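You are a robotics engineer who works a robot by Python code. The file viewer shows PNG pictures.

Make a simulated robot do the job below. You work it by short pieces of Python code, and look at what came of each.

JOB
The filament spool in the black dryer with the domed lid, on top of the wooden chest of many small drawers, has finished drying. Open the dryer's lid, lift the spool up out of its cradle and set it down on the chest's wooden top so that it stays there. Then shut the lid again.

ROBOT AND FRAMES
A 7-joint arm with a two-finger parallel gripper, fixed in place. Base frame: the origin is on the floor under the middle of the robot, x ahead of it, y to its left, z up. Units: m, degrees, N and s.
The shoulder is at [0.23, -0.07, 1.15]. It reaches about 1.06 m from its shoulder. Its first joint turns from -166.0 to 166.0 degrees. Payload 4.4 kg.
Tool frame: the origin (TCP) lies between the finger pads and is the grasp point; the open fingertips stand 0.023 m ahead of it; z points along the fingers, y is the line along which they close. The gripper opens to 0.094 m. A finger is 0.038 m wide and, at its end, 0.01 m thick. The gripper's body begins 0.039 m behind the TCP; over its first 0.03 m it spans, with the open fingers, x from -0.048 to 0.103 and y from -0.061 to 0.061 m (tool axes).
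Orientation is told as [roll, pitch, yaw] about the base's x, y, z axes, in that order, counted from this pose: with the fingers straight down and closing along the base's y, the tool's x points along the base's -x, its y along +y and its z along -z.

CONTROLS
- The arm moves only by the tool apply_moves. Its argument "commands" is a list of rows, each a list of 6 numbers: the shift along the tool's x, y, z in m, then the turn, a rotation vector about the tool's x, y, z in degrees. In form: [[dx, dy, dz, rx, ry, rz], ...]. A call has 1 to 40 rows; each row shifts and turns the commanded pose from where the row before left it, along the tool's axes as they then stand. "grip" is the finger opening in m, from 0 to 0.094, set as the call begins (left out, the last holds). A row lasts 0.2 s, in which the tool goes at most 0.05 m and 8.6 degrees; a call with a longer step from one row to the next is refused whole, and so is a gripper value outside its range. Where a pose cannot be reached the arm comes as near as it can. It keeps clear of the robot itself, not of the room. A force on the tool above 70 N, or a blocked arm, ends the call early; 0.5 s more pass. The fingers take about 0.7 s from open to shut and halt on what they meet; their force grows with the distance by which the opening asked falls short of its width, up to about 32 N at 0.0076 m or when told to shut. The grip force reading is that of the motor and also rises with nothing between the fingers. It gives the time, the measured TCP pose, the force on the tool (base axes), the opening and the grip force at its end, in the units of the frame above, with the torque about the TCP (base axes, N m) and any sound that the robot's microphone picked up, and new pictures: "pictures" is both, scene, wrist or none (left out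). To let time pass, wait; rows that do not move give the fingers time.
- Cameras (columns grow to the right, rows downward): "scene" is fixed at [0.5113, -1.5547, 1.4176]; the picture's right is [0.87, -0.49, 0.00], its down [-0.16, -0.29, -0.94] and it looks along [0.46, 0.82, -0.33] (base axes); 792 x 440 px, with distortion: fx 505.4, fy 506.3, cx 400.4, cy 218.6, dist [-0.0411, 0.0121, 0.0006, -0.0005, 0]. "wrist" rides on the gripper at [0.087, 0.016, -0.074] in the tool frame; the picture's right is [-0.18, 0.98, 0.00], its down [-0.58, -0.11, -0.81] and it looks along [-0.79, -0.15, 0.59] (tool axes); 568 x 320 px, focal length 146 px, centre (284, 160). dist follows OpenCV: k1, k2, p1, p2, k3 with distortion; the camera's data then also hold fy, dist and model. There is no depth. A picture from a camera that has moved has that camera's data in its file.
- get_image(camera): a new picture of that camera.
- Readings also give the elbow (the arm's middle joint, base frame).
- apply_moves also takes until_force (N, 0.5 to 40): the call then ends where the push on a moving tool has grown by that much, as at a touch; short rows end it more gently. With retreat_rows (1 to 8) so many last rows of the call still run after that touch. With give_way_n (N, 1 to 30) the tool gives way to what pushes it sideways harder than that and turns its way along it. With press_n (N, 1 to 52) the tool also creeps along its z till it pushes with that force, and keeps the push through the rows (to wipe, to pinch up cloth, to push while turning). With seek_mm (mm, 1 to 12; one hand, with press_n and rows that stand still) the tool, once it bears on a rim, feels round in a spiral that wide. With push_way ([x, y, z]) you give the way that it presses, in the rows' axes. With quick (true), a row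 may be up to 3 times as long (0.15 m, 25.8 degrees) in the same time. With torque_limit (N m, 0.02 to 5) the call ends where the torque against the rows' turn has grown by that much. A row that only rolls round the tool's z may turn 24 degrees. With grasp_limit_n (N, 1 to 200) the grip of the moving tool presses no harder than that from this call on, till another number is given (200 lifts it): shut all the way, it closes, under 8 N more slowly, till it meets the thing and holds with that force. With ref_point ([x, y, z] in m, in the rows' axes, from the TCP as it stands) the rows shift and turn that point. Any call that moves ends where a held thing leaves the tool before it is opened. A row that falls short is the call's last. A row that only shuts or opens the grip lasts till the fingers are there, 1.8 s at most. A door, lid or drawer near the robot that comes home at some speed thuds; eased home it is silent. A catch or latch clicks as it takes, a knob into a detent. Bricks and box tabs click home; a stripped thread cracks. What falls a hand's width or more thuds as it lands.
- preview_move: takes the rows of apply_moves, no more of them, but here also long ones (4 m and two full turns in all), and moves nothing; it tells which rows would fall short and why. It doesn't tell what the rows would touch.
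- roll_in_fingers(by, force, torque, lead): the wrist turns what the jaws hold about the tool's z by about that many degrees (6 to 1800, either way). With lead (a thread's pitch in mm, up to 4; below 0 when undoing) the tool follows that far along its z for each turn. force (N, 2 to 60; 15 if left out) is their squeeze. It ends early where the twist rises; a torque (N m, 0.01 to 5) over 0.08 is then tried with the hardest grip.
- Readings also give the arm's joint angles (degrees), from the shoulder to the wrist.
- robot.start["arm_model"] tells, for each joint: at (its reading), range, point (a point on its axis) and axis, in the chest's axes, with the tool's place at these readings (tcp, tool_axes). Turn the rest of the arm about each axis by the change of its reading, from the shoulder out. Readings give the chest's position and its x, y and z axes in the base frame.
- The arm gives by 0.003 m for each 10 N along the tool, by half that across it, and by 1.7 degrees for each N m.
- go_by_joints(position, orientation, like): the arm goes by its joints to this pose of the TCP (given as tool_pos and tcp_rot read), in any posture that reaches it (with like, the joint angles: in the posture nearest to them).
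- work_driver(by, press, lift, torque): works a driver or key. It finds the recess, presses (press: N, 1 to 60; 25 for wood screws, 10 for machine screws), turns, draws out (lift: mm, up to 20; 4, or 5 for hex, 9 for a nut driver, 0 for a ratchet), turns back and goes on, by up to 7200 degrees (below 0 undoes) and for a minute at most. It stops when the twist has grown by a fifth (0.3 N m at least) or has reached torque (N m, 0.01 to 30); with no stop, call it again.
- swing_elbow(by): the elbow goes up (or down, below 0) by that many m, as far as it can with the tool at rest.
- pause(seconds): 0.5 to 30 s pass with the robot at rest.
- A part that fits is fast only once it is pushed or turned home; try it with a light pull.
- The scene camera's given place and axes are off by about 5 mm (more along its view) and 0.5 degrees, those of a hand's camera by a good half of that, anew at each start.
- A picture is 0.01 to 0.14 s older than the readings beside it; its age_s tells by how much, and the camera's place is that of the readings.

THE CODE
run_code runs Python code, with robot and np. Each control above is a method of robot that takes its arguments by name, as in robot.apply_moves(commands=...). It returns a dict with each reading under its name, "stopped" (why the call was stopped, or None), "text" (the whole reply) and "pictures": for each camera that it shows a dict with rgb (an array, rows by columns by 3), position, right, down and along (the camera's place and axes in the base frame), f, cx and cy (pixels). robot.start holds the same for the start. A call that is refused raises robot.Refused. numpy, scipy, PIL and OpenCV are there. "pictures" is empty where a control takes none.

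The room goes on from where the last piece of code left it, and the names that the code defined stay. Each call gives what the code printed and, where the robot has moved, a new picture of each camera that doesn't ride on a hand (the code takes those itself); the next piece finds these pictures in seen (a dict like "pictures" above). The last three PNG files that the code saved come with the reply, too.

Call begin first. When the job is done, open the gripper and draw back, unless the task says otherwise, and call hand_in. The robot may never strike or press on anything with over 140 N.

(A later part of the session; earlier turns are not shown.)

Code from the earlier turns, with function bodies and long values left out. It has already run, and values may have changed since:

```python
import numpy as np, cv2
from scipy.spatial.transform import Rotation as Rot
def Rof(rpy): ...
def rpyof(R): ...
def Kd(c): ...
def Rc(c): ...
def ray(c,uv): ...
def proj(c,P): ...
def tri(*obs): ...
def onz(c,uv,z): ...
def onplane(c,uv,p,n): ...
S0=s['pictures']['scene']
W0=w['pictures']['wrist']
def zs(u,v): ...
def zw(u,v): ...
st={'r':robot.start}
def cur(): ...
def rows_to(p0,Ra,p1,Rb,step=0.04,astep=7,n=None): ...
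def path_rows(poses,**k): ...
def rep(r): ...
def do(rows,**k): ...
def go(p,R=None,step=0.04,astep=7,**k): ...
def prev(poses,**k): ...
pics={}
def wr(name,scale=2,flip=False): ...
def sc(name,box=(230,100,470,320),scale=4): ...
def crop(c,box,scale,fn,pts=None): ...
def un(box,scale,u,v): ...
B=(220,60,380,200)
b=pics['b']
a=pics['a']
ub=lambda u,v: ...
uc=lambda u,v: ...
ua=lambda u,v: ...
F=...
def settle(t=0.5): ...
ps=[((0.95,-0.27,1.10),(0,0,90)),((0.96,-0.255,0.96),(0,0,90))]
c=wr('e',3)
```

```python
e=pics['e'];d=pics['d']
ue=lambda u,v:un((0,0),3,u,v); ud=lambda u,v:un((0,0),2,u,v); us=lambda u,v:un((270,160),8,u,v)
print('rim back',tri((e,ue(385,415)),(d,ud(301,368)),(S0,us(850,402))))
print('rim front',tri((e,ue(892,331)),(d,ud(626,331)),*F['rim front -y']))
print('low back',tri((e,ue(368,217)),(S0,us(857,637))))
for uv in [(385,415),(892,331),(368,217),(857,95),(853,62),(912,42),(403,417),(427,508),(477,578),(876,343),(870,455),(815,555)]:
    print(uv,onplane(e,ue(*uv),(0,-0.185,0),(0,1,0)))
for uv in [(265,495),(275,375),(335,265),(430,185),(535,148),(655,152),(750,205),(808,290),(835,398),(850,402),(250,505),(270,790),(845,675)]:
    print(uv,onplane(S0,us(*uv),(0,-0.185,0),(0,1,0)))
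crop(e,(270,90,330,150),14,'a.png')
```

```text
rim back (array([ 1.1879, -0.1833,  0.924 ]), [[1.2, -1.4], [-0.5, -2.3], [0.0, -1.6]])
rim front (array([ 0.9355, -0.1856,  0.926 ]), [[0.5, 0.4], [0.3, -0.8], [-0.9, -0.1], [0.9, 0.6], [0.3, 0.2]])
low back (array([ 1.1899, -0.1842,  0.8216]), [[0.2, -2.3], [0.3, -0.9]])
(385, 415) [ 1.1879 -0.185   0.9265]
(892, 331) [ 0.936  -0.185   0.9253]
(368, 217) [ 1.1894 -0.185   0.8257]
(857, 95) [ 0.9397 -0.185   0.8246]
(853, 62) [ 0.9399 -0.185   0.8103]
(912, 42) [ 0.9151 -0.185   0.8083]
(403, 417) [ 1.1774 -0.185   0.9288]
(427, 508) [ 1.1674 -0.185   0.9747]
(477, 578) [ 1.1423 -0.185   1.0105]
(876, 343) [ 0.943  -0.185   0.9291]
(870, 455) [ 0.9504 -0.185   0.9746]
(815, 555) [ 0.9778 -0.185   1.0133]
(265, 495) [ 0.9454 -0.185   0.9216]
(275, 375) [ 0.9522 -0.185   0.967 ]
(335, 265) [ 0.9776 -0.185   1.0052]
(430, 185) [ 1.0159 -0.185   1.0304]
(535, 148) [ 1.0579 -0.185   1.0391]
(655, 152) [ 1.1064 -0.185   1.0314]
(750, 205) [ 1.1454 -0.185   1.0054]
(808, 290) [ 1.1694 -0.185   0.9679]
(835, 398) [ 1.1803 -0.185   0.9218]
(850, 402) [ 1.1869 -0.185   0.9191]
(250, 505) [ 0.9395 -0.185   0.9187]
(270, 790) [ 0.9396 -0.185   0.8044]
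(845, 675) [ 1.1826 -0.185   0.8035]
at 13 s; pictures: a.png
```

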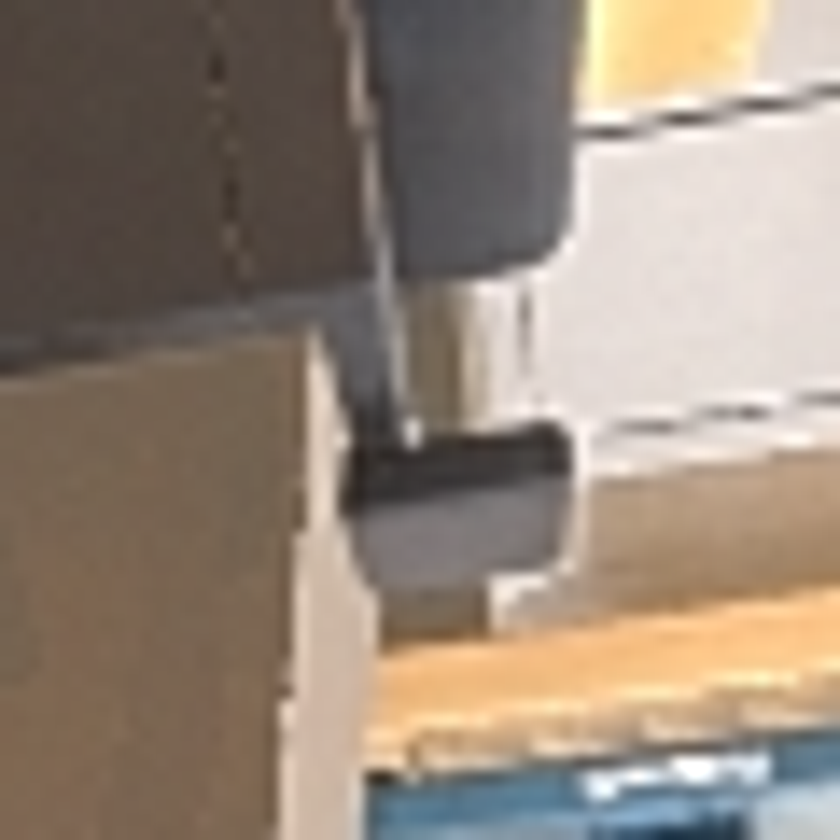

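```python
import time; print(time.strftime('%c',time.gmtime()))
print('plug',tri((S0,(440,204)),(W0,zw(517,370))))
print('wall plate',tri((S0,(493,228)),(d,ud(2,332))))
for n,uv in [('charger fl',(349,283)),('charger fr',(366,296)),('charger br',(408,286)),('batt',(349,312)),('batt',(367,307)),('cable',(410,247))]: print(n,onz(S0,uv,0.803))
c=pics['c']
for uv in [(370,172),(292,190),(425,250),(195,137),(240,178),(165,147)]: print(uv,onz(c,zw(*uv),0.815))
for uv in [(0,96),(270,3),(786,0),(728,215)]: print('edge',uv,onz(c,zw(*uv),0.805))
for uv in [(750,108),(515,155),(305,198),(148,232)]: print('edge a',uv,onz(a,zw(*uv),0.805))
for uv in [(733,0),(671,345),(0,42),(335,298)]: print('edge d',uv,onz(d,zw(*uv),0.805))
H=np.array([1.185,-0.132,0.926]); P0=np.array([0.924,-0.132,0.9355]); PT=np.array([0.009,0,0.016])
def Ry(a): return Rot.from_euler('y',a,degrees=True).as_matrix()
def lidpose(th,pitch,H=H):
    P=H+Ry(th)@(P0-H); R=Rof((0,pitch,0)); return P-R@PT,R
ps=[((0.88,-0.27,1.06),(0,-35,90)),((0.82,-0.2,1.06),(0,-35,0)),((0.84,-0.132,0.96),(0,-80,0))]
prev(ps)
prev(ps+[lidpose(t,-80+min(t,20)) for t in range(0,121,10)])
```

```text
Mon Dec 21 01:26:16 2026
plug (array([ 1.3617, -0.2887,  0.9406]), [[0.1, -0.1], [0.0, -0.1]])
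wall plate (array([ 1.6623, -0.1937,  0.8066]), [[0.3, -8.0], [8.9, -11.3]])
charger fl [ 0.9944 -0.4031  0.803 ]
charger fr [ 1.0024 -0.4934  0.803 ]
charger br [ 1.1255 -0.4969  0.803 ]
batt [ 0.9308 -0.5478  0.803 ]
batt [ 0.9797 -0.5467  0.803 ]
cable [ 1.2687 -0.2616  0.803 ]
(370, 172) [ 0.9971 -0.3885  0.815 ]
(292, 190) [ 0.9988 -0.5039  0.815 ]
(425, 250) [ 1.1209 -0.3927  0.815 ]
(195, 137) [ 0.9263 -0.5514  0.815 ]
(240, 178) [ 0.9735 -0.5525  0.815 ]
(165, 147) [ 0.9281 -0.5975  0.815 ]
edge (0, 96) [ 0.8599 -0.7148  0.805 ]
edge (270, 3) [ 0.8571 -0.3749  0.805 ]
edge (786, 0) [0.9374 0.0607 0.805 ]
edge (728, 215) [1.1516 0.0645 0.805 ]
edge a (750, 108) [0.852  0.0457 0.805 ]
edge a (515, 155) [ 0.8511 -0.2037  0.805 ]
edge a (305, 198) [ 0.8513 -0.4857  0.805 ]
edge a (148, 232) [ 0.8538 -0.7519  0.805 ]
edge d (733, 0) [ 0.8622 -0.3053  0.805 ]
edge d (671, 345) [0.8626 0.047  0.805 ]
edge d (0, 42) [ 1.2708 -0.3661  0.805 ]
edge d (335, 298) [ 1.2649 -0.1378  0.805 ]
every row is in reach
Traceback (most recent call last):
  File "code10", line 17, in <module>
    prev(ps+[lidpose(t,-80+min(t,20)) for t in range(0,121,10)])
    ~~~~^^^^^^^^^^^^^^^^^^^^^^^^^^^^^^^^^^^^^^^^^^^^^^^^^^^^^^^^
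  File "code3", line 30, in prev
    print(robot.preview_move(commands=path_rows(poses,**k))['text'])
          ~~~~~~~~~~~~~~~~~~^^^^^^^^^^^^^^^^^^^^^^^^^^^^^^^
Refused: the rows must be a list of 1 to 40 entries
at 13 s; pictures: scene
```

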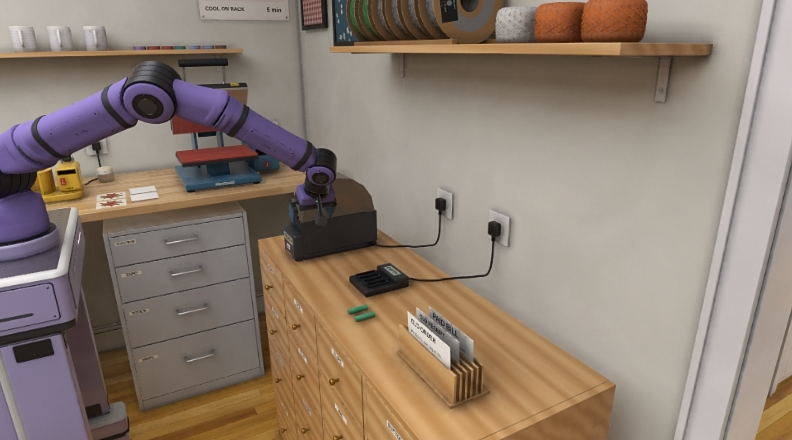

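```python
do(path_rows(ps),grip=0.06); settle()
prev([lidpose(t,-80+min(t,20)) for t in range(0,121,10)],step=0.1,astep=20)
c=wr('f',3)
```

```text
{'stopped': None, 't': 17.8, 'tool_pos': [0.8398, -0.1317, 0.9592], 'tcp_rot': [1.8, -79.8, -1.9], 'ft_force': [-0.2, -0.6, -0.3], 'wrist_torque': [-0.02, -0.02, -0.01], 'finger_gap': 0.0599, 'grasp_force': 0.0, 'joint angles': [54.2, 73.7, 53.3, 127.6, -13.2, -69.0, -52.0], 'elbow': [0.5225, -0.4198, 1.2565]}
  TEXT: ["joints allow a turn about the tool's z of: [280.0, -270.0]"]
{'stopped': None, 't': 18.3, 'tool_pos': [0.84, -0.1317, 0.9592], 'tcp_rot': [1.6, -79.7, -1.5], 'ft_force': [0.5, 0.5, 1.0], 'wrist_torque': [0.0, 0.0, -0.02], 'finger_gap': 0.0599, 'grasp_force': 0.1, 'joint angles': [54.2, 73.6, 53.3, 127.5, -13.2, -68.9, -52.0], 'elbow': [0.5225, -0.4198, 1.2565]}
  TEXT: ['mean force: [0.08, -0.15, -0.05]']
would fall short: row 12, 13 (row 12: the arm is stretched; short by 0.016 m and 0.0 degrees; no clear posture reaches the last pose from here)
at 18 s; pictures: scene, w_f.png
```

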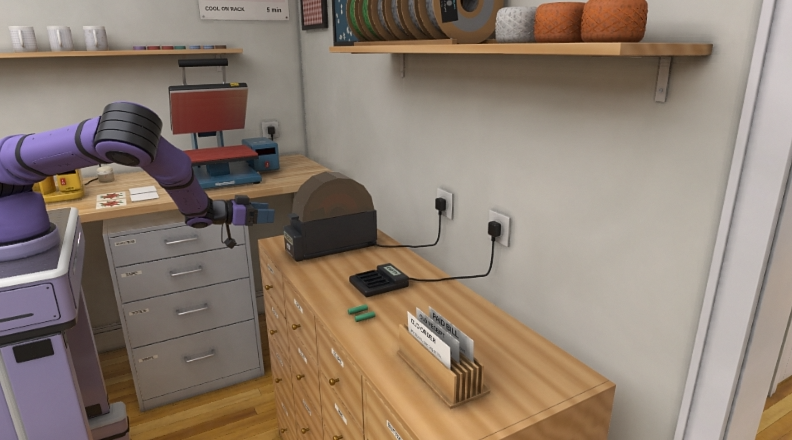

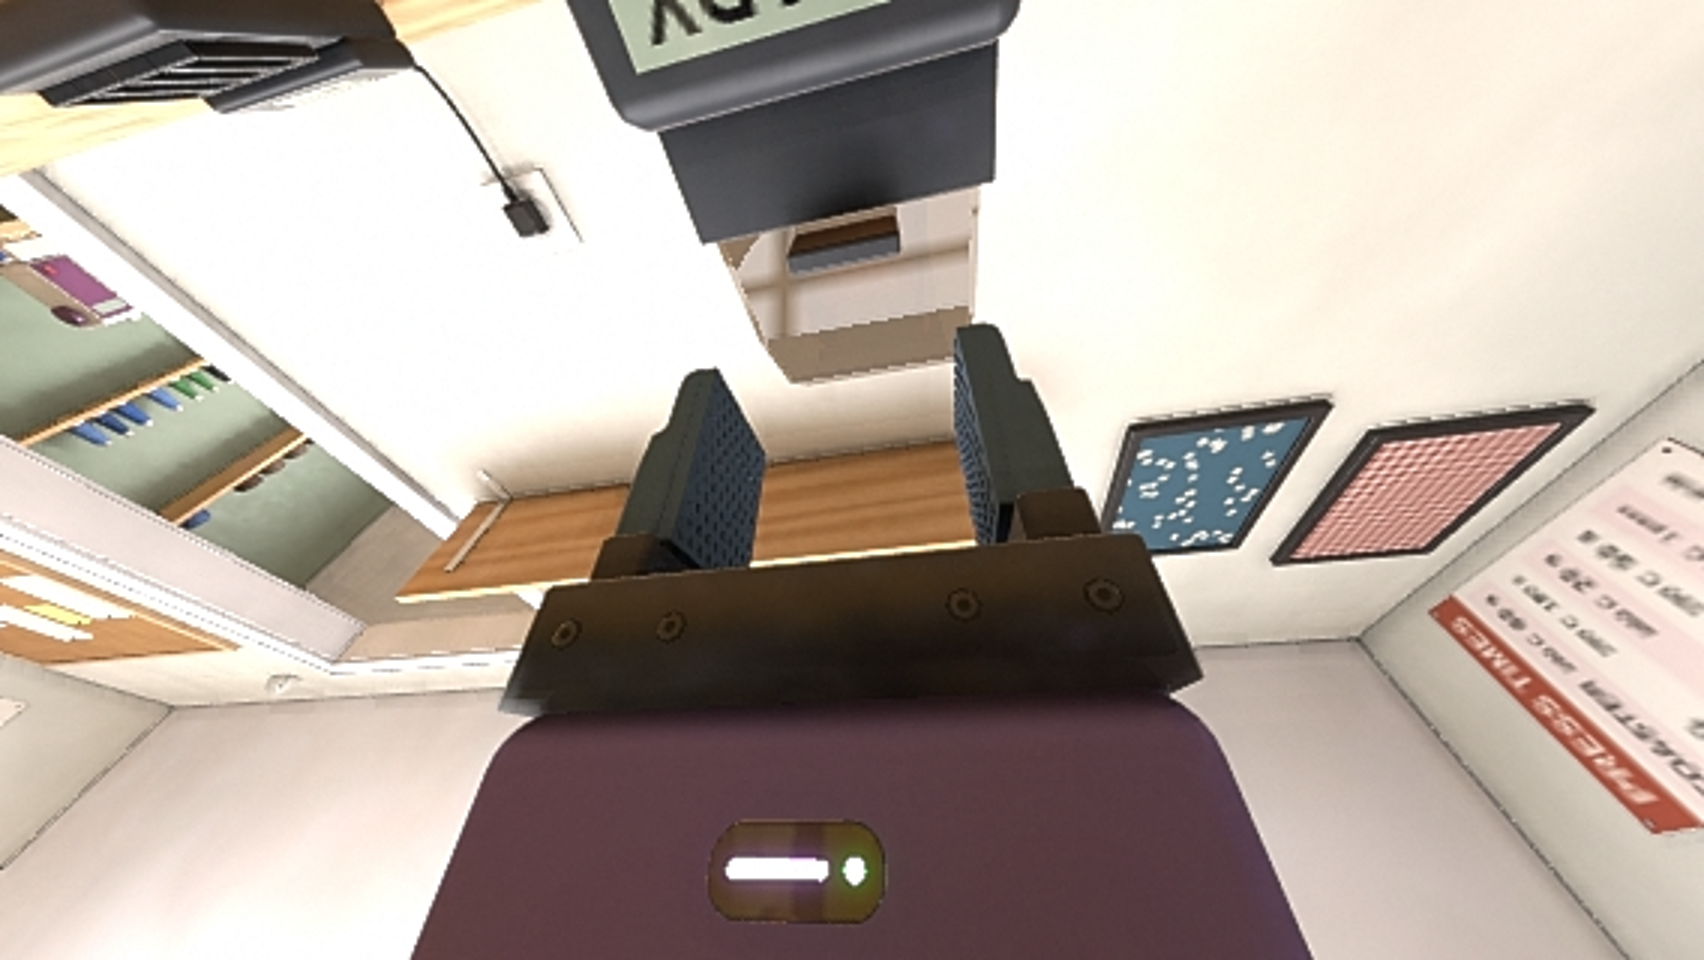

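```python
f=pics['f']
print('tab -y',tri((f,ue(791,275)),(e,un((270,90),14,572,475)),*F['tab front top -y']))
print('tab +y',tri((f,ue(901,252)),*F['tab front top +y']))
print('rim -y',tri((f,ue(703,243)),(e,ue(892,331)),*F['rim front -y']))
print('rim +y',tri((f,ue(994,180)),*F['rim front +y']))
print('shelf',tri((f,ue(398,598)),(S0,(620,55))))
print('shelf wall',onz(f,ue(860,452),1.40),onz(f,ue(860,548),1.40))
print('plug',tri((S0,(440,204)),(f,ue(527,217))))
p,R=lidpose(0,-80); print(p)
go(p-[0.025,0,0],R); settle(); c=wr('g',2); crop(c,(200,60,380,200),6,'a.png'); sc('g',(210,170,330,270),8);
```

```text
tab -y (array([ 0.9193, -0.152 ,  0.9366]), [[0.4, -0.5], [0.6, 0.6], [-1.3, -0.9], [0.7, 1.3], [0.1, 0.0]])
tab +y (array([ 0.9181, -0.1119,  0.9367]), [[0.1, 0.6], [-1.4, -0.6], [1.2, 0.6], [0.1, -0.0]])
rim -y (array([ 0.9357, -0.1862,  0.9251]), [[0.8, 0.5], [0.2, -0.5], [-1.2, -0.4], [0.7, 0.6], [0.2, 0.0]])
rim +y (array([ 0.9344, -0.0781,  0.9242]), [[-0.7, 0.8], [-1.0, -0.5], [0.8, 0.4], [0.4, -0.2]])
shelf (array([ 1.1468, -1.0541,  1.4079]), [[-0.6, -0.5], [-0.8, -2.2]])
shelf wall [ 1.3778 -0.218   1.4   ] [ 1.1538 -0.2137  1.4   ]
plug (array([ 1.2471, -0.4629,  0.9672]), [[0.5, 13.3], [11.0, 11.2]])
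[ 0.90980591 -0.132       0.94714164]
{'stopped': None, 't': 19.1, 'tool_pos': [0.8846, -0.1308, 0.9486], 'tcp_rot': [0.5, -80.2, -0.4], 'ft_force': [-0.6, 1.0, -0.9], 'wrist_torque': [0.01, 0.01, 0.03], 'finger_gap': 0.0599, 'grasp_force': 0.1, 'joint angles': [51.4, 75.4, 53.3, 120.5, -13.0, -65.3, -51.6], 'elbow': [0.5409, -0.408, 1.2411]}
  TEXT: ["joints allow a turn about the tool's z of: [280.0, -270.0]"]
{'stopped': None, 't': 19.6, 'tool_pos': [0.8843, -0.1305, 0.9486], 'tcp_rot': [0.6, -80.0, -0.5], 'ft_force': [-0.3, -1.3, 0.6], 'wrist_torque': [0.01, -0.02, -0.02], 'finger_gap': 0.0599, 'grasp_force': 0.1, 'joint angles': [51.4, 75.4, 53.3, 120.5, -13.0, -65.3, -51.6], 'elbow': [0.5409, -0.408, 1.2411]}
  TEXT: ['mean force: [0.09, -0.03, 0.01]']
at 20 s; pictures: scene, w_g.png, a.png, s_g.png
```

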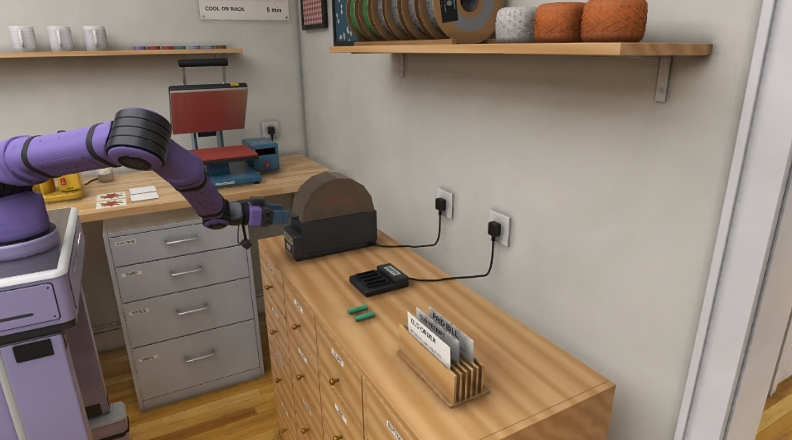

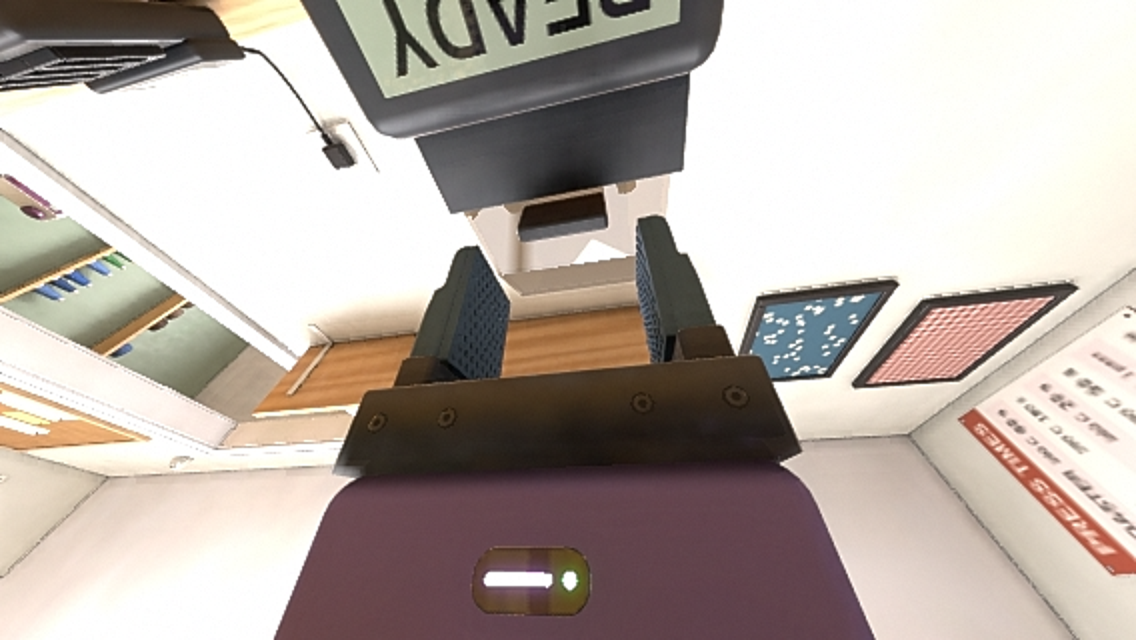

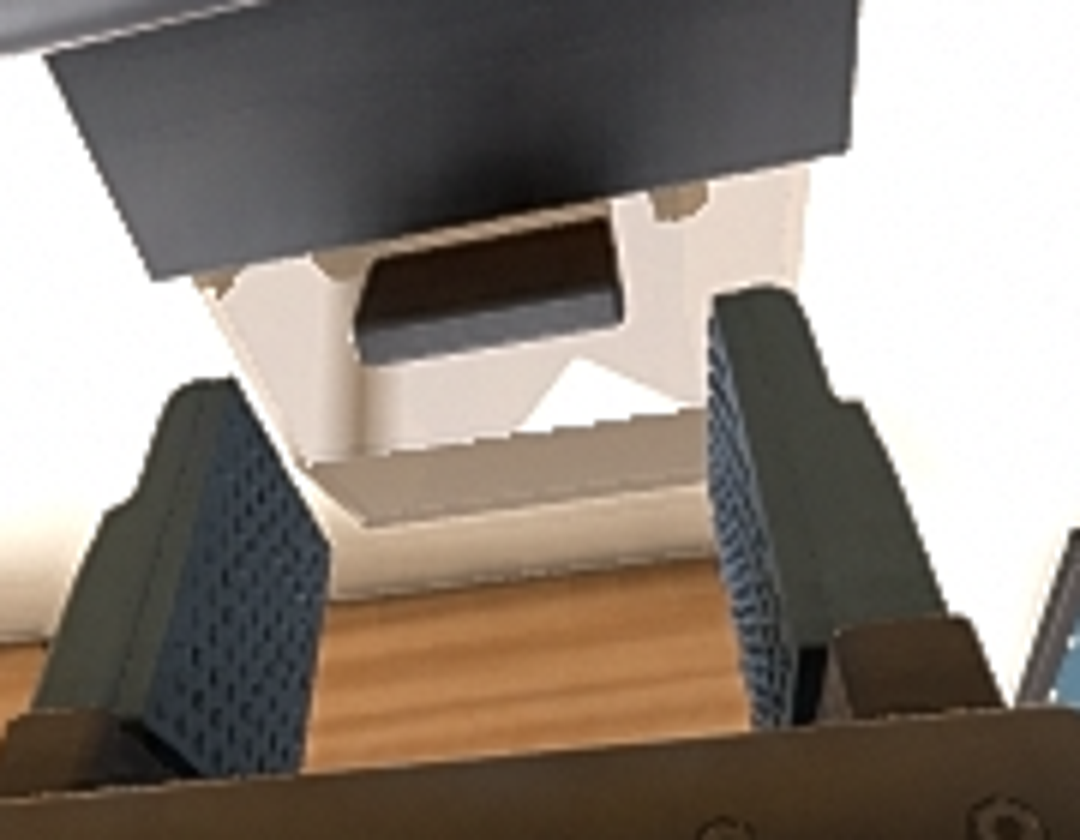

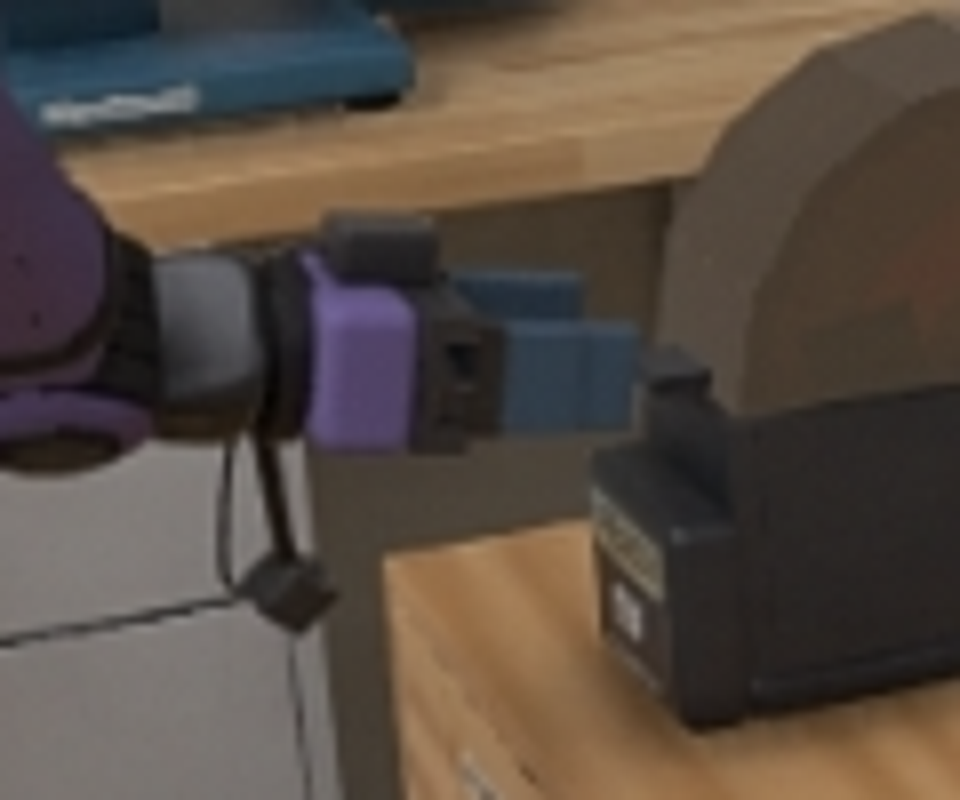

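```python
g=pics['g'];p,R=cur()
ug=lambda u,v:un((200,60),6,u,v)
for t,uv in [((0.019,-0.03,0.023),(232,378)),((-0.019,-0.03,0.023),(330,545)),((0.019,0.03,0.023),(715,295)),((-0.019,0.03,0.023),(708,480))]:
    print(proj(g,p+R@np.array(t)).round(1),np.round(ug(*uv),1))
print('tab -y',tri((g,ug(362,366)),(f,ue(791,275)),(e,un((270,90),14,572,475)),*F['tab front top -y']))
print('tab +y',tri((g,ug(624,320)),(f,ue(901,252)),*F['tab front top +y']))
P0=np.array([0.9255,-0.132,0.9345])
p,R=lidpose(0,-80); print(p)
go(p,R,step=0.005,until_force=3); settle(); c=wr('h',2); crop(c,(200,60,380,200),6,'a.png'); sc('h',(240,180,330,250),10);
```

```text
[[286.4 220. ]] [238.2 122.6]
[[287.6 207.6]] [254.6 150.4]
[[280.4 214.3]] [318.8 108.8]
[[281.6 202.3]] [317.6 139.6]
tab -y (array([ 0.8869, -0.1387,  1.0121]), [[16.5, 70.3], [23.6, 67.4], [28.3, 50.4], [3.8, 47.2], [-2.0, -20.8], [5.1, 18.4]])
tab +y (array([ 0.9125, -0.1131,  1.0331]), [[-21.7, 67.9], [6.8, 71.4], [8.4, 84.6], [4.7, 26.5], [4.3, 39.7]])
[ 0.91130591 -0.132       0.94614164]
{'stopped': None, 't': 21.2, 'tool_pos': [0.912, -0.1345, 0.9473], 'tcp_rot': [0.6, -80.0, -0.5], 'ft_force': [0.1, 0.3, 0.7], 'wrist_torque': [-0.03, 0.03, -0.02], 'finger_gap': 0.0599, 'grasp_force': 0.1, 'joint angles': [50.2, 76.2, 53.7, 116.2, -12.7, -62.3, -51.5], 'elbow': [0.547, -0.4007, 1.2369]}
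  TEXT: ["joints allow a turn about the tool's z of: [280.0, -270.0]"]
{'stopped': None, 't': 21.7, 'tool_pos': [0.9127, -0.1354, 0.948], 'tcp_rot': [0.6, -80.0, -0.5], 'ft_force': [0.1, 0.2, 0.0], 'wrist_torque': [-0.04, -0.04, -0.02], 'finger_gap': 0.0599, 'grasp_force': 0.2, 'joint angles': [50.3, 76.1, 53.7, 116.2, -12.7, -62.3, -51.5], 'elbow': [0.5493, -0.401, 1.239]}
  TEXT: ['mean force: [0.06, 0.01, 0.15]']
at 22 s; pictures: scene, w_h.png, a.png, s_h.png
```

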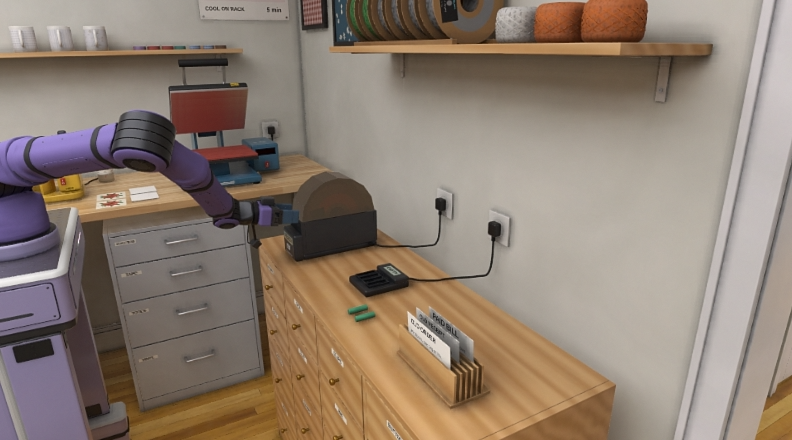

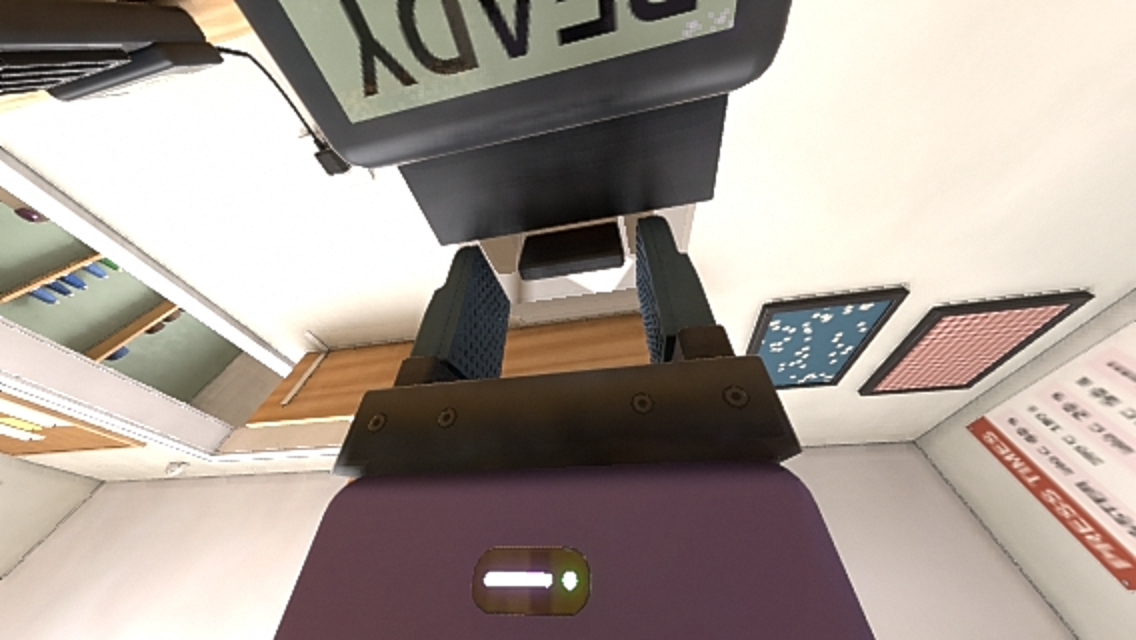

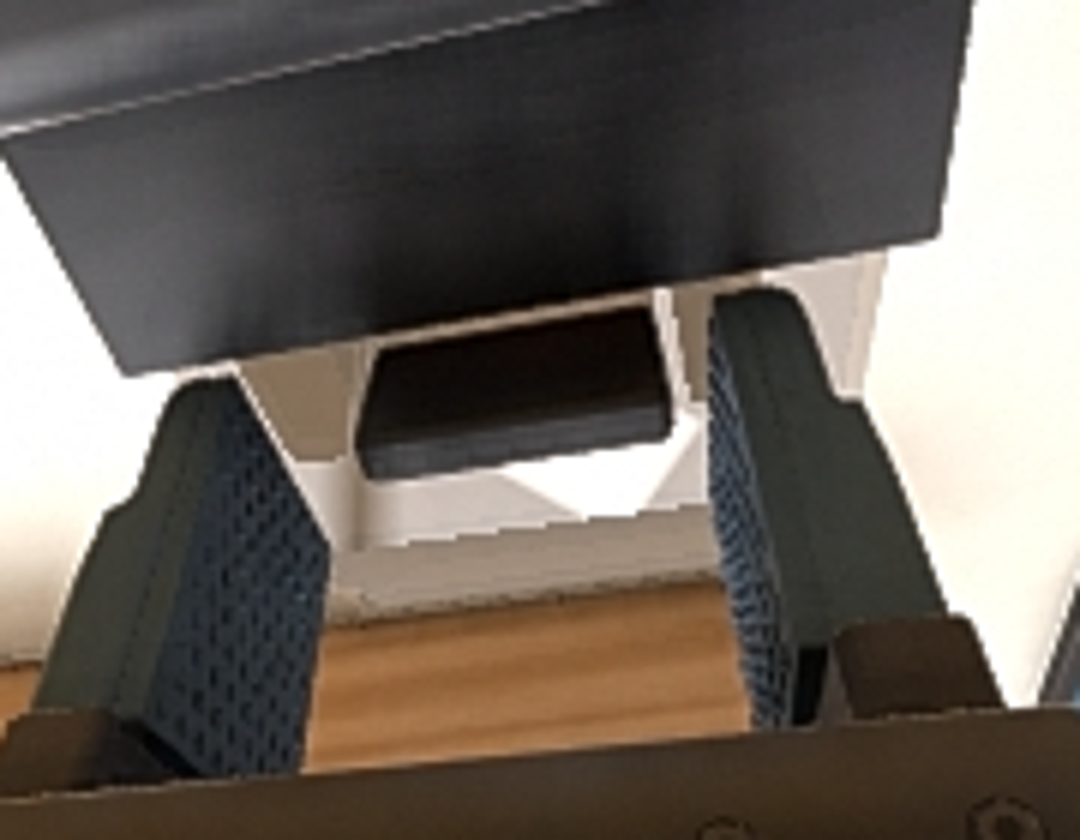

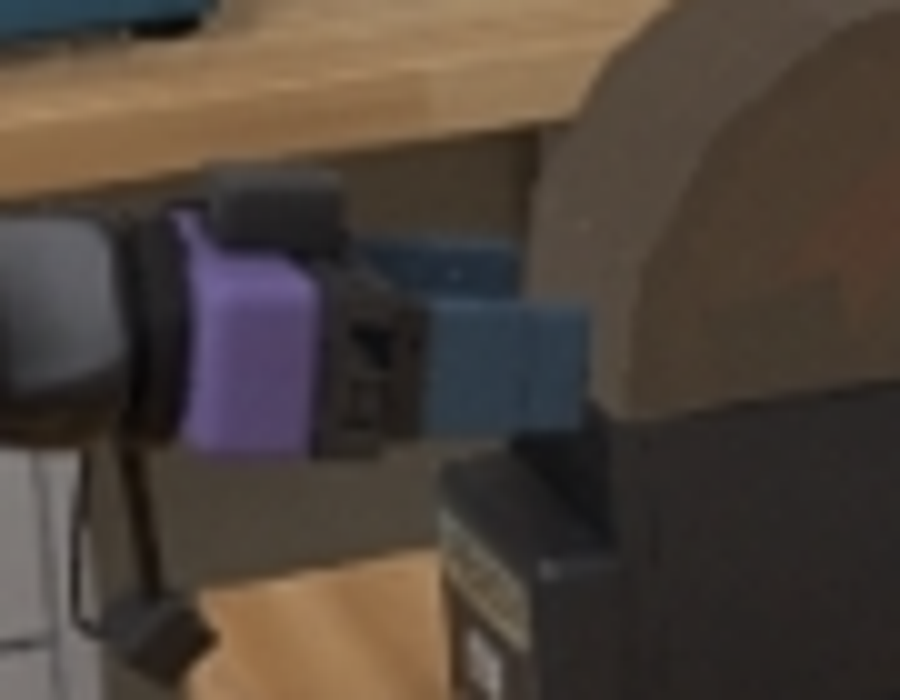

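```python
def sc(name,box=(230,100,470,320),scale=4):
    c=robot.get_image(camera='scene')['pictures']['scene'];pics['s'+name]=c
    crop(c,box,scale,'s_%s.png'%name);return c
h=wr('h');p,R=cur()
for t,uv in [((0.019,-0.03,0.023),(232,378)),((-0.019,-0.03,0.023),(330,545)),((0.019,0.03,0.023),(715,295)),((-0.019,0.03,0.023),(708,480))]:
    print(proj(h,p+R@np.array(t)).round(1),np.round(ug(*uv),1))
print('tab -y',tri((h,ug(366,481)),(f,ue(791,275)),(e,un((270,90),14,572,475)),*F['tab front top -y']))
print('tab +y',tri((h,ug(672,433)),(f,ue(901,252)),*F['tab front top +y']))
print(onplane(h,ug(366,481),(0.919,0,0),(1,0,0)),onplane(h,ug(672,433),(0.919,0,0),(1,0,0)))
print(onplane(h,ug(357,445),(0.919,0,0),(1,0,0)),onplane(h,ug(668,400),(0.919,0,0),(1,0,0)))
do([[0.001,0.003,0,0,0,0]]); settle()
```

```text
[[245.3 119.8]] [238.2 122.6]
[[259.8 149.2]] [254.6 150.4]
[[319.3 108. ]] [318.8 108.8]
[[319.  141.8]] [317.6 139.6]
tab -y (array([ 0.919 , -0.1523,  0.9368]), [[1.6, -1.4], [0.2, -0.1], [0.8, 0.7], [-1.5, -0.8], [0.4, 1.2], [-0.1, 0.0]])
tab +y (array([ 0.9182, -0.1122,  0.9366]), [[1.4, -0.0], [-0.1, 0.6], [-1.6, -0.6], [1.0, 0.7], [-0.1, -0.0]])
[ 0.919  -0.154   0.9379] [ 0.919  -0.1132  0.937 ]
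[ 0.919  -0.1535  0.9322] [ 0.919  -0.1134  0.9321]
{'stopped': None, 't': 22.4, 'tool_pos': [0.9111, -0.1319, 0.9467], 'tcp_rot': [0.6, -80.0, -0.5], 'ft_force': [0.4, -0.1, -0.1], 'wrist_torque': [0.01, -0.01, 0.01], 'finger_gap': 0.0599, 'grasp_force': 0.0, 'joint angles': [50.0, 76.2, 53.6, 116.3, -12.6, -62.7, -51.6], 'elbow': [0.5504, -0.4, 1.2356]}
  TEXT: ["joints allow a turn about the tool's z of: [280.0, -270.0]"]
{'stopped': None, 't': 22.9, 'tool_pos': [0.9112, -0.132, 0.9464], 'tcp_rot': [0.6, -80.0, -0.5], 'ft_force': [-0.5, 0.3, -0.5], 'wrist_torque': [-0.03, -0.01, 0.01], 'finger_gap': 0.0599, 'grasp_force': 0.0, 'joint angles': [50.0, 76.3, 53.6, 116.3, -12.7, -62.7, -51.5], 'elbow': [0.5504, -0.4, 1.2356]}
  TEXT: ['mean force: [0.22, 0.14, -0.09]']
at 23 s; pictures: scene, w_h.png
```

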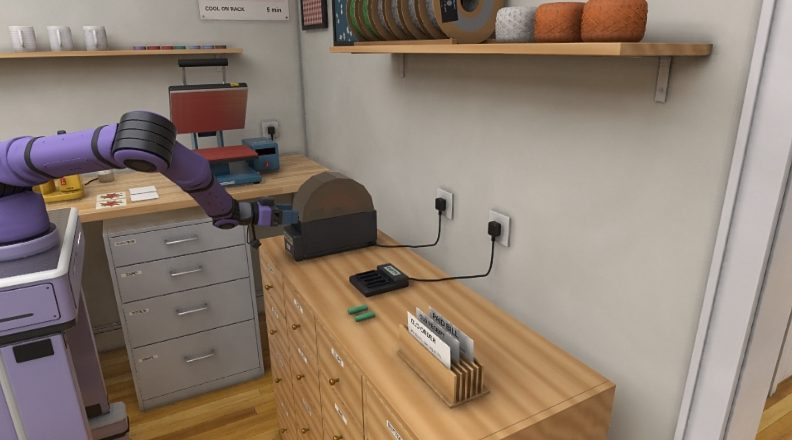

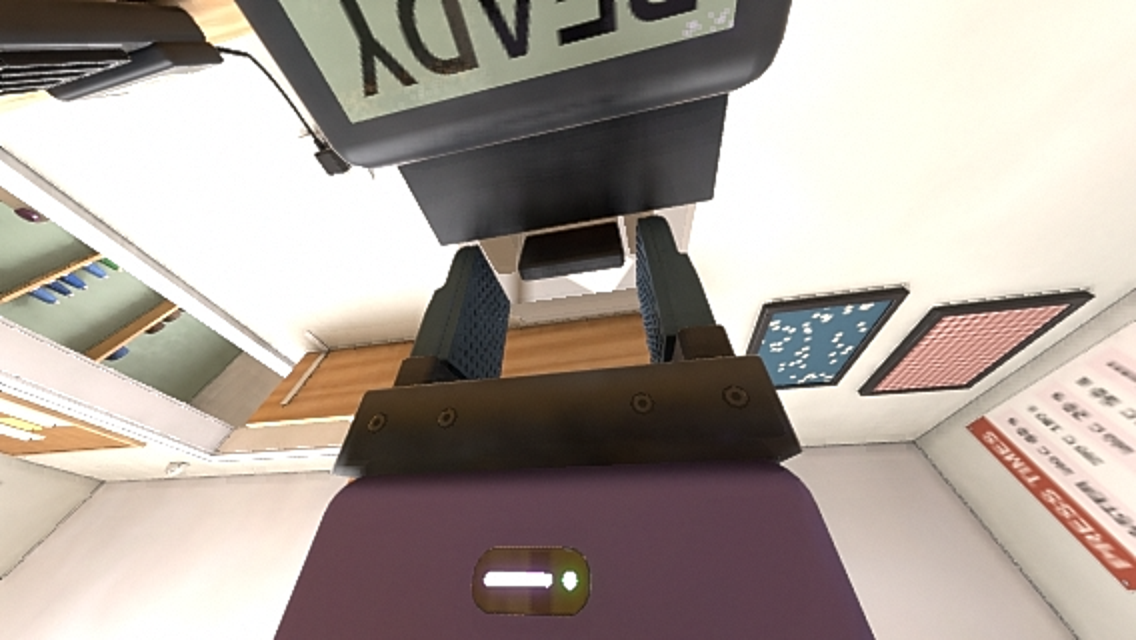

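```python
Z=[0,0,0,0,0,0]
do([[0,0.001,0,0,0,0],Z]); 
do([Z]*6,grip=0.0,grasp_limit_n=10); settle(1)
c=wr('i',2); crop(c,(200,60,380,200),6,'a.png')
```

```text
{'stopped': None, 't': 23.5, 'tool_pos': [0.9124, -0.1292, 0.945], 'tcp_rot': [0.6, -80.0, -0.5], 'ft_force': [-0.7, 0.0, -0.1], 'wrist_torque': [-0.01, 0.0, -0.03], 'finger_gap': 0.0599, 'grasp_force': 0.0, 'joint angles': [49.8, 76.3, 53.6, 116.2, -12.6, -62.8, -51.6], 'elbow': [0.5496, -0.3996, 1.2356]}
  TEXT: ["joints allow a turn about the tool's z of: [280.0, -270.0]"]
{'stopped': None, 't': 26.3, 'tool_pos': [0.9126, -0.1291, 0.9454], 'tcp_rot': [1.1, -80.0, -1.2], 'ft_force': [-0.4, 1.5, -0.1], 'wrist_torque': [-0.02, 0.08, 0.1], 'finger_gap': 0.0397, 'grasp_force': 9.4, 'joint angles': [49.7, 76.2, 53.6, 116.3, -12.3, -63.0, -51.5], 'elbow': [0.5538, -0.3978, 1.2387]}
  TEXT: ['mean force: [-0.01, 0.37, 0.0]', "joints allow a turn about the tool's z of: [280.0, -270.0]"]
{'stopped': None, 't': 27.3, 'tool_pos': [0.9126, -0.1291, 0.9455], 'tcp_rot': [1.0, -80.0, -1.2], 'ft_force': [-0.2, 0.5, 0.5], 'wrist_torque': [0.01, 0.09, 0.1], 'finger_gap': 0.0397, 'grasp_force': 9.0, 'joint angles': [49.7, 76.2, 53.6, 116.3, -12.2, -62.9, -51.5], 'elbow': [0.5538, -0.3978, 1.2387]}
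  TEXT: ['mean force: [-0.47, 0.33, -0.04]']
at 27 s; pictures: scene, w_i.png, a.png
```

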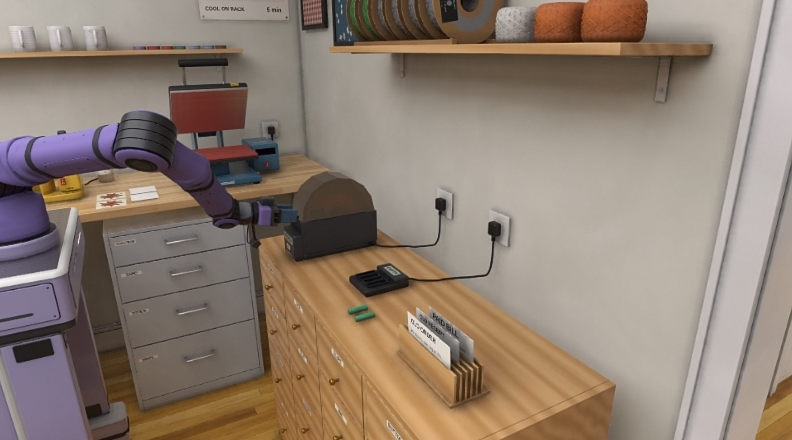

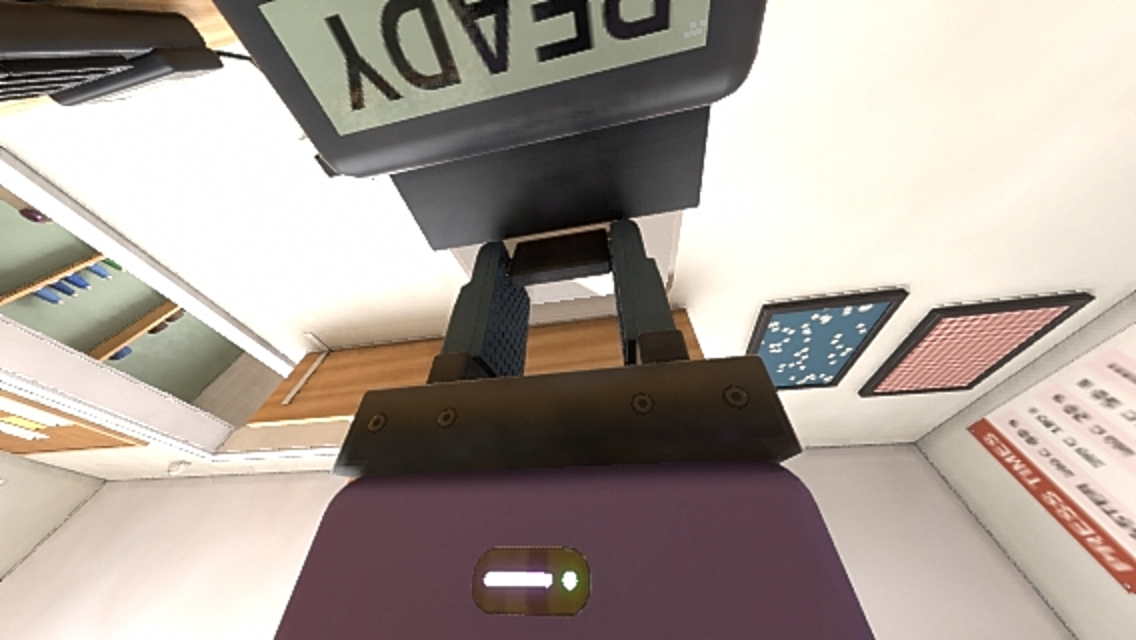

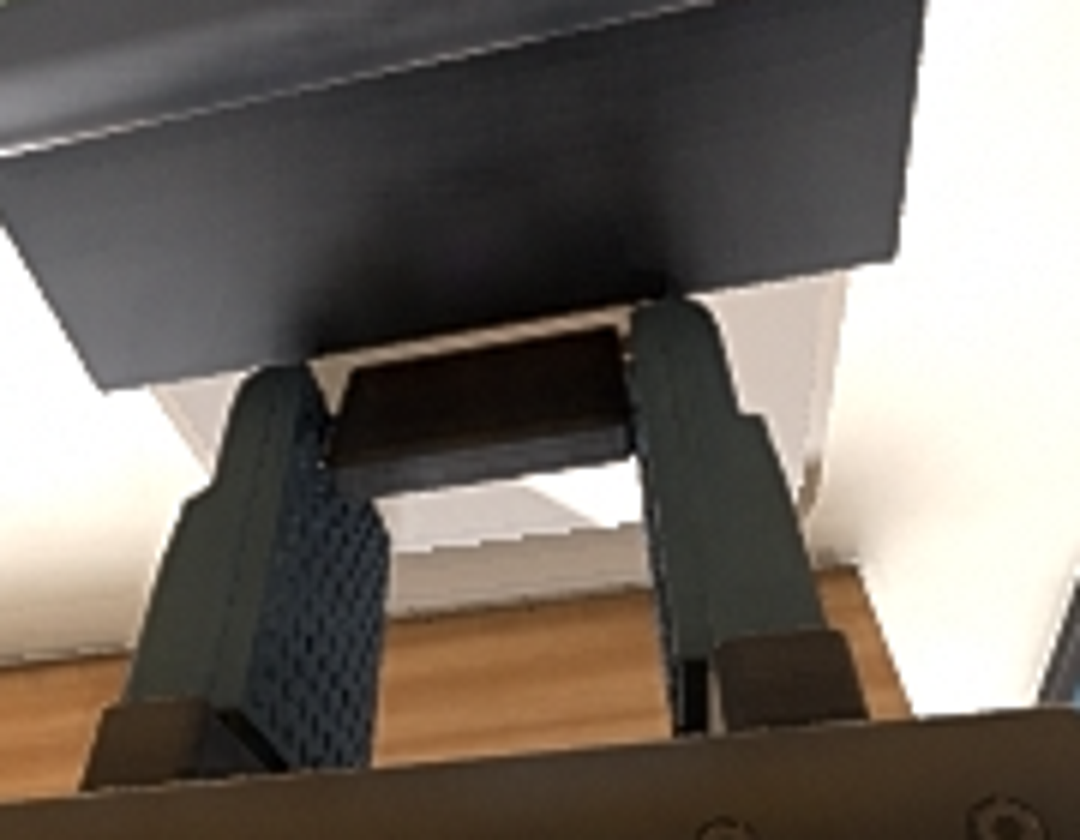

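```python
p,R=cur(); P0=p+R@PT; H=np.array([1.186,P0[1],0.926]); print(P0)
L={'th':0.,'pitch':-80.}; log=[]
def meanF(r):
    import re,json
    m=re.search(r'mean force: (\[.*?\])',r['text']); return np.array(json.loads(m.group(1))) if m else np.array(r['ft_force'])
def arcstep(dth,dp,corr=(0,0,0),n=None,hold=3,**k):
    if n is None: n=int(max(1,np.ceil(abs(dth)/1.5)))
    rows=[]
    for i in range(n):
        pa,Ra=lidpose(L['th']+dth*i/n,L['pitch']+dp*i/n,H); pb,Rb=lidpose(L['th']+dth*(i+1)/n,L['pitch']+dp*(i+1)/n,H)
        rows+=rows_to(pa,Ra,pb+np.array(corr)/n,Rb,n=1)
    r=robot.apply_moves(commands=rows,**k); st['r']=r
    ex=[l for l in r['text'].split('\n') if not any(l.startswith(k) for k in ['t:','tool_pos','tcp_rot','ft_force','wrist_torque','finger_gap','grasp_force','joint','elbow','chest','mean'])]
    stp=r['stopped']
    r=robot.pause(seconds=0.7); st['r']=r
    L['th']+=dth;L['pitch']+=dp
    p,R=cur();P=p+R@PT;Fm=meanF(r);v=P-H;rad=np.hypot(v[0],v[2]);u=np.array([v[0],0,v[2]])/rad;t=np.array([u[2],0,-u[0]])
    ang=np.degrees(np.arctan2(v[2],-v[0])-np.arctan2((P0-H)[2],-(P0-H)[0]))
    log.append((L['th'],P,Fm))
    print('th %.1f meas %.1f pitch %.1f P'%(L['th'],ang,L['pitch']),P.round(4),'r %.4f Frad %.2f Ftan %.2f Fy %.2f'%(rad,Fm@u,Fm@t,Fm[1]),'T',r['wrist_torque'],'gap',r['finger_gap'],r['grasp_force'],stp,ex)
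    return stp,Fm@u,Fm@t,Fm[1],u
for i in range(3):
    o=arcstep(1.5,1.0,n=2,until_force=8)
    if o[0] or abs(o[2])>5: break
c=wr('i',2); sc('i',(240,150,400,270),6);
```

```text
[ 0.92679443 -0.12911803  0.93385878]
th 1.5 meas 1.2 pitch -79.0 P [ 0.9261 -0.1301  0.9395] r 0.2603 Frad -2.00 Ftan -1.49 Fy 2.90 T [-0.02, 0.1, 0.02] gap 0.0402 9.5 None []
th 3.0 meas 2.9 pitch -78.0 P [ 0.9268 -0.1297  0.9469] r 0.2600 Frad -2.19 Ftan -1.24 Fy 3.52 T [0.12, 0.1, 0.04] gap 0.0402 9.5 None []
th 4.5 meas 4.6 pitch -77.0 P [ 0.9276 -0.1314  0.9547] r 0.2600 Frad -3.75 Ftan -1.33 Fy 2.78 T [0.08, 0.07, -0.03] gap 0.0402 9.6 None []
at 32 s; pictures: scene, w_i.png, s_i.png
```

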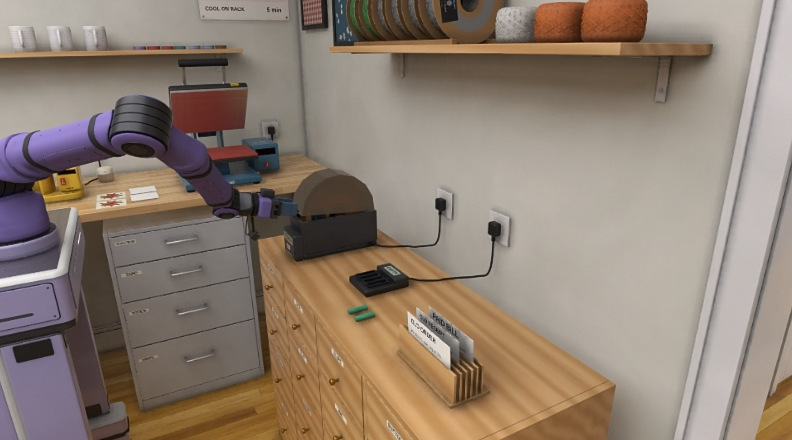

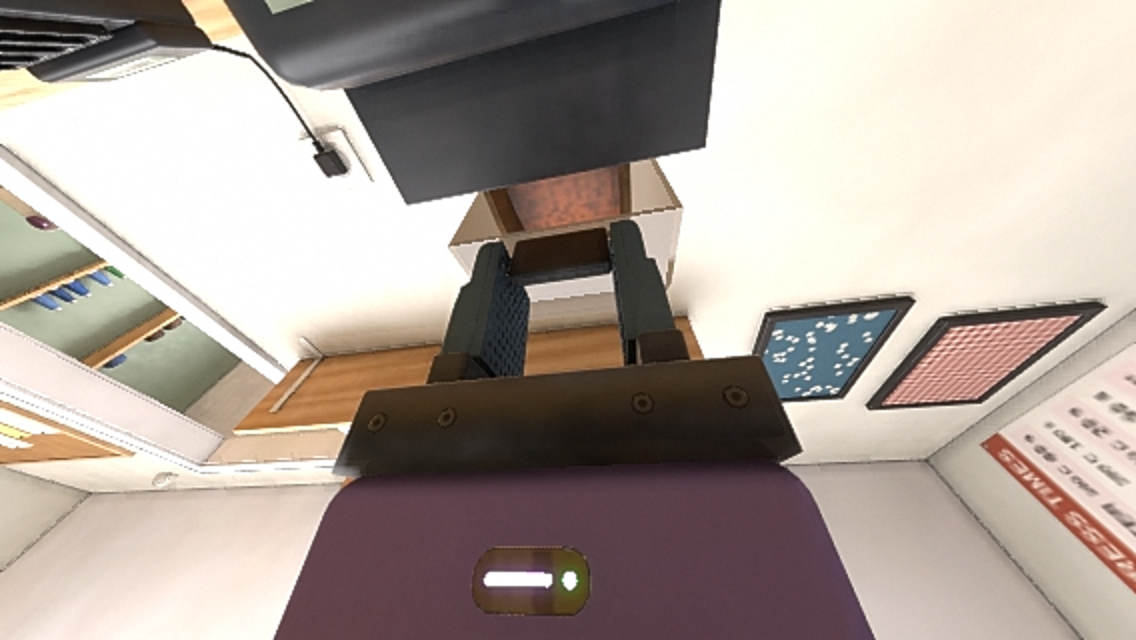

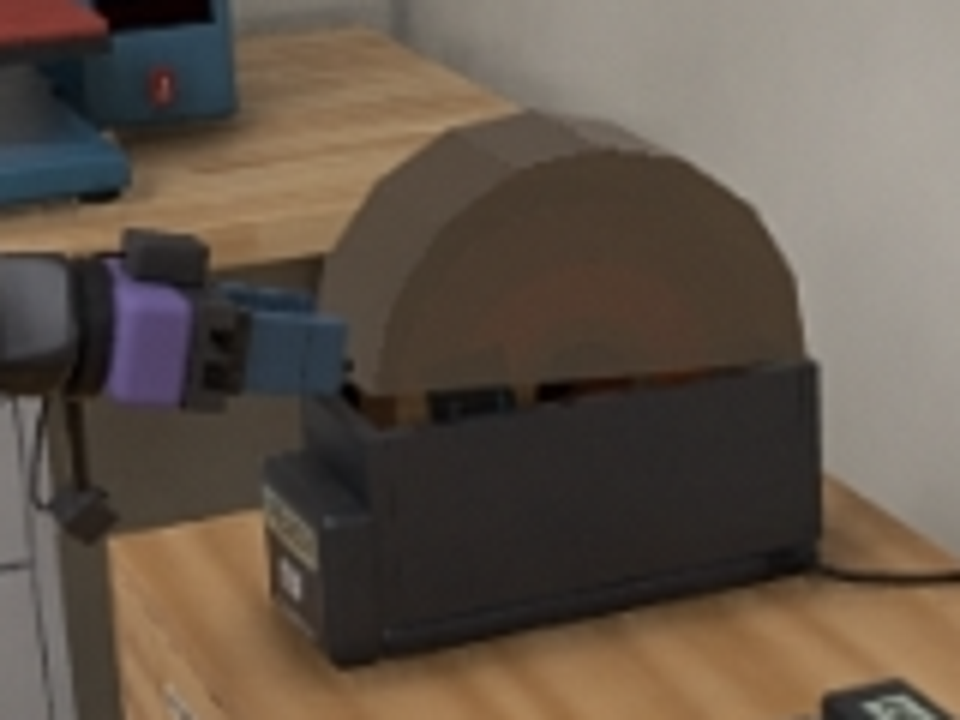

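```python
def run_arc(target,pitch_t,stepdeg=3,tanlim=4):
    global o
    while abs(target-L['th'])>0.01:
        rem=target-L['th']; dth=np.sign(rem)*min(abs(rem),stepdeg); dp=(pitch_t-L['pitch'])*dth/rem
        corr=np.clip(0.00025*o[1],-0.002,0.002)*o[4]+np.array([0,np.clip(0.0002*o[3],-0.0015,0.0015),0])
        o=arcstep(dth,dp,corr,until_force=8)
        if o[0] or abs(o[2])>tanlim or abs(o[1])>8 or st['r']['finger_gap']<0.036: print('halt');break
run_arc(28.5,-74)
c=wr('i',2); crop(c,(200,60,380,200),6,'a.png'); sc('i',(240,110,420,270),6);
```

```text
th 7.5 meas 7.6 pitch -76.6 P [ 0.928  -0.1305  0.9682] r 0.2615 Frad 0.11 Ftan -0.26 Fy 2.57 T [0.04, 0.1, -0.07] gap 0.0402 9.3 None []
th 10.5 meas 10.7 pitch -76.2 P [ 0.9313 -0.1306  0.9823] r 0.2608 Frad 0.12 Ftan -0.58 Fy 2.07 T [-0.05, 0.1, -0.02] gap 0.0402 9.5 None []
th 13.5 meas 13.5 pitch -75.9 P [ 0.9341 -0.1304  0.9948] r 0.2612 Frad 0.02 Ftan -0.84 Fy -2.30 T [0.0, 0.08, 0.05] gap 0.0397 9.4 None []
th 16.5 meas 16.3 pitch -75.5 P [ 0.938  -0.1299  1.0068] r 0.2608 Frad 0.38 Ftan -1.71 Fy -2.54 T [-0.09, 0.12, 0.05] gap 0.0399 9.6 None []
th 19.5 meas 19.6 pitch -75.1 P [ 0.9424 -0.1306  1.021 ] r 0.2614 Frad -0.55 Ftan -1.79 Fy 0.82 T [0.0, 0.09, 0.08] gap 0.0399 9.5 None []
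th 22.5 meas 22.2 pitch -74.8 P [ 0.9474 -0.1305  1.0321] r 0.2611 Frad -1.28 Ftan -0.81 Fy 1.42 T [0.0, 0.14, 0.01] gap 0.0399 10.1 None []
th 25.5 meas 25.2 pitch -74.4 P [ 0.9528 -0.1298  1.0447] r 0.2616 Frad -0.18 Ftan -0.57 Fy -2.34 T [-0.01, 0.02, -0.04] gap 0.0399 9.6 None []
th 28.5 meas 28.3 pitch -74.0 P [ 0.9608 -0.1302  1.0561] r 0.2601 Frad -2.55 Ftan -1.39 Fy -1.82 T [-0.03, 0.12, 0.03] gap 0.0399 9.7 None []
at 45 s; pictures: scene, w_i.png, a.png, s_i.png
```

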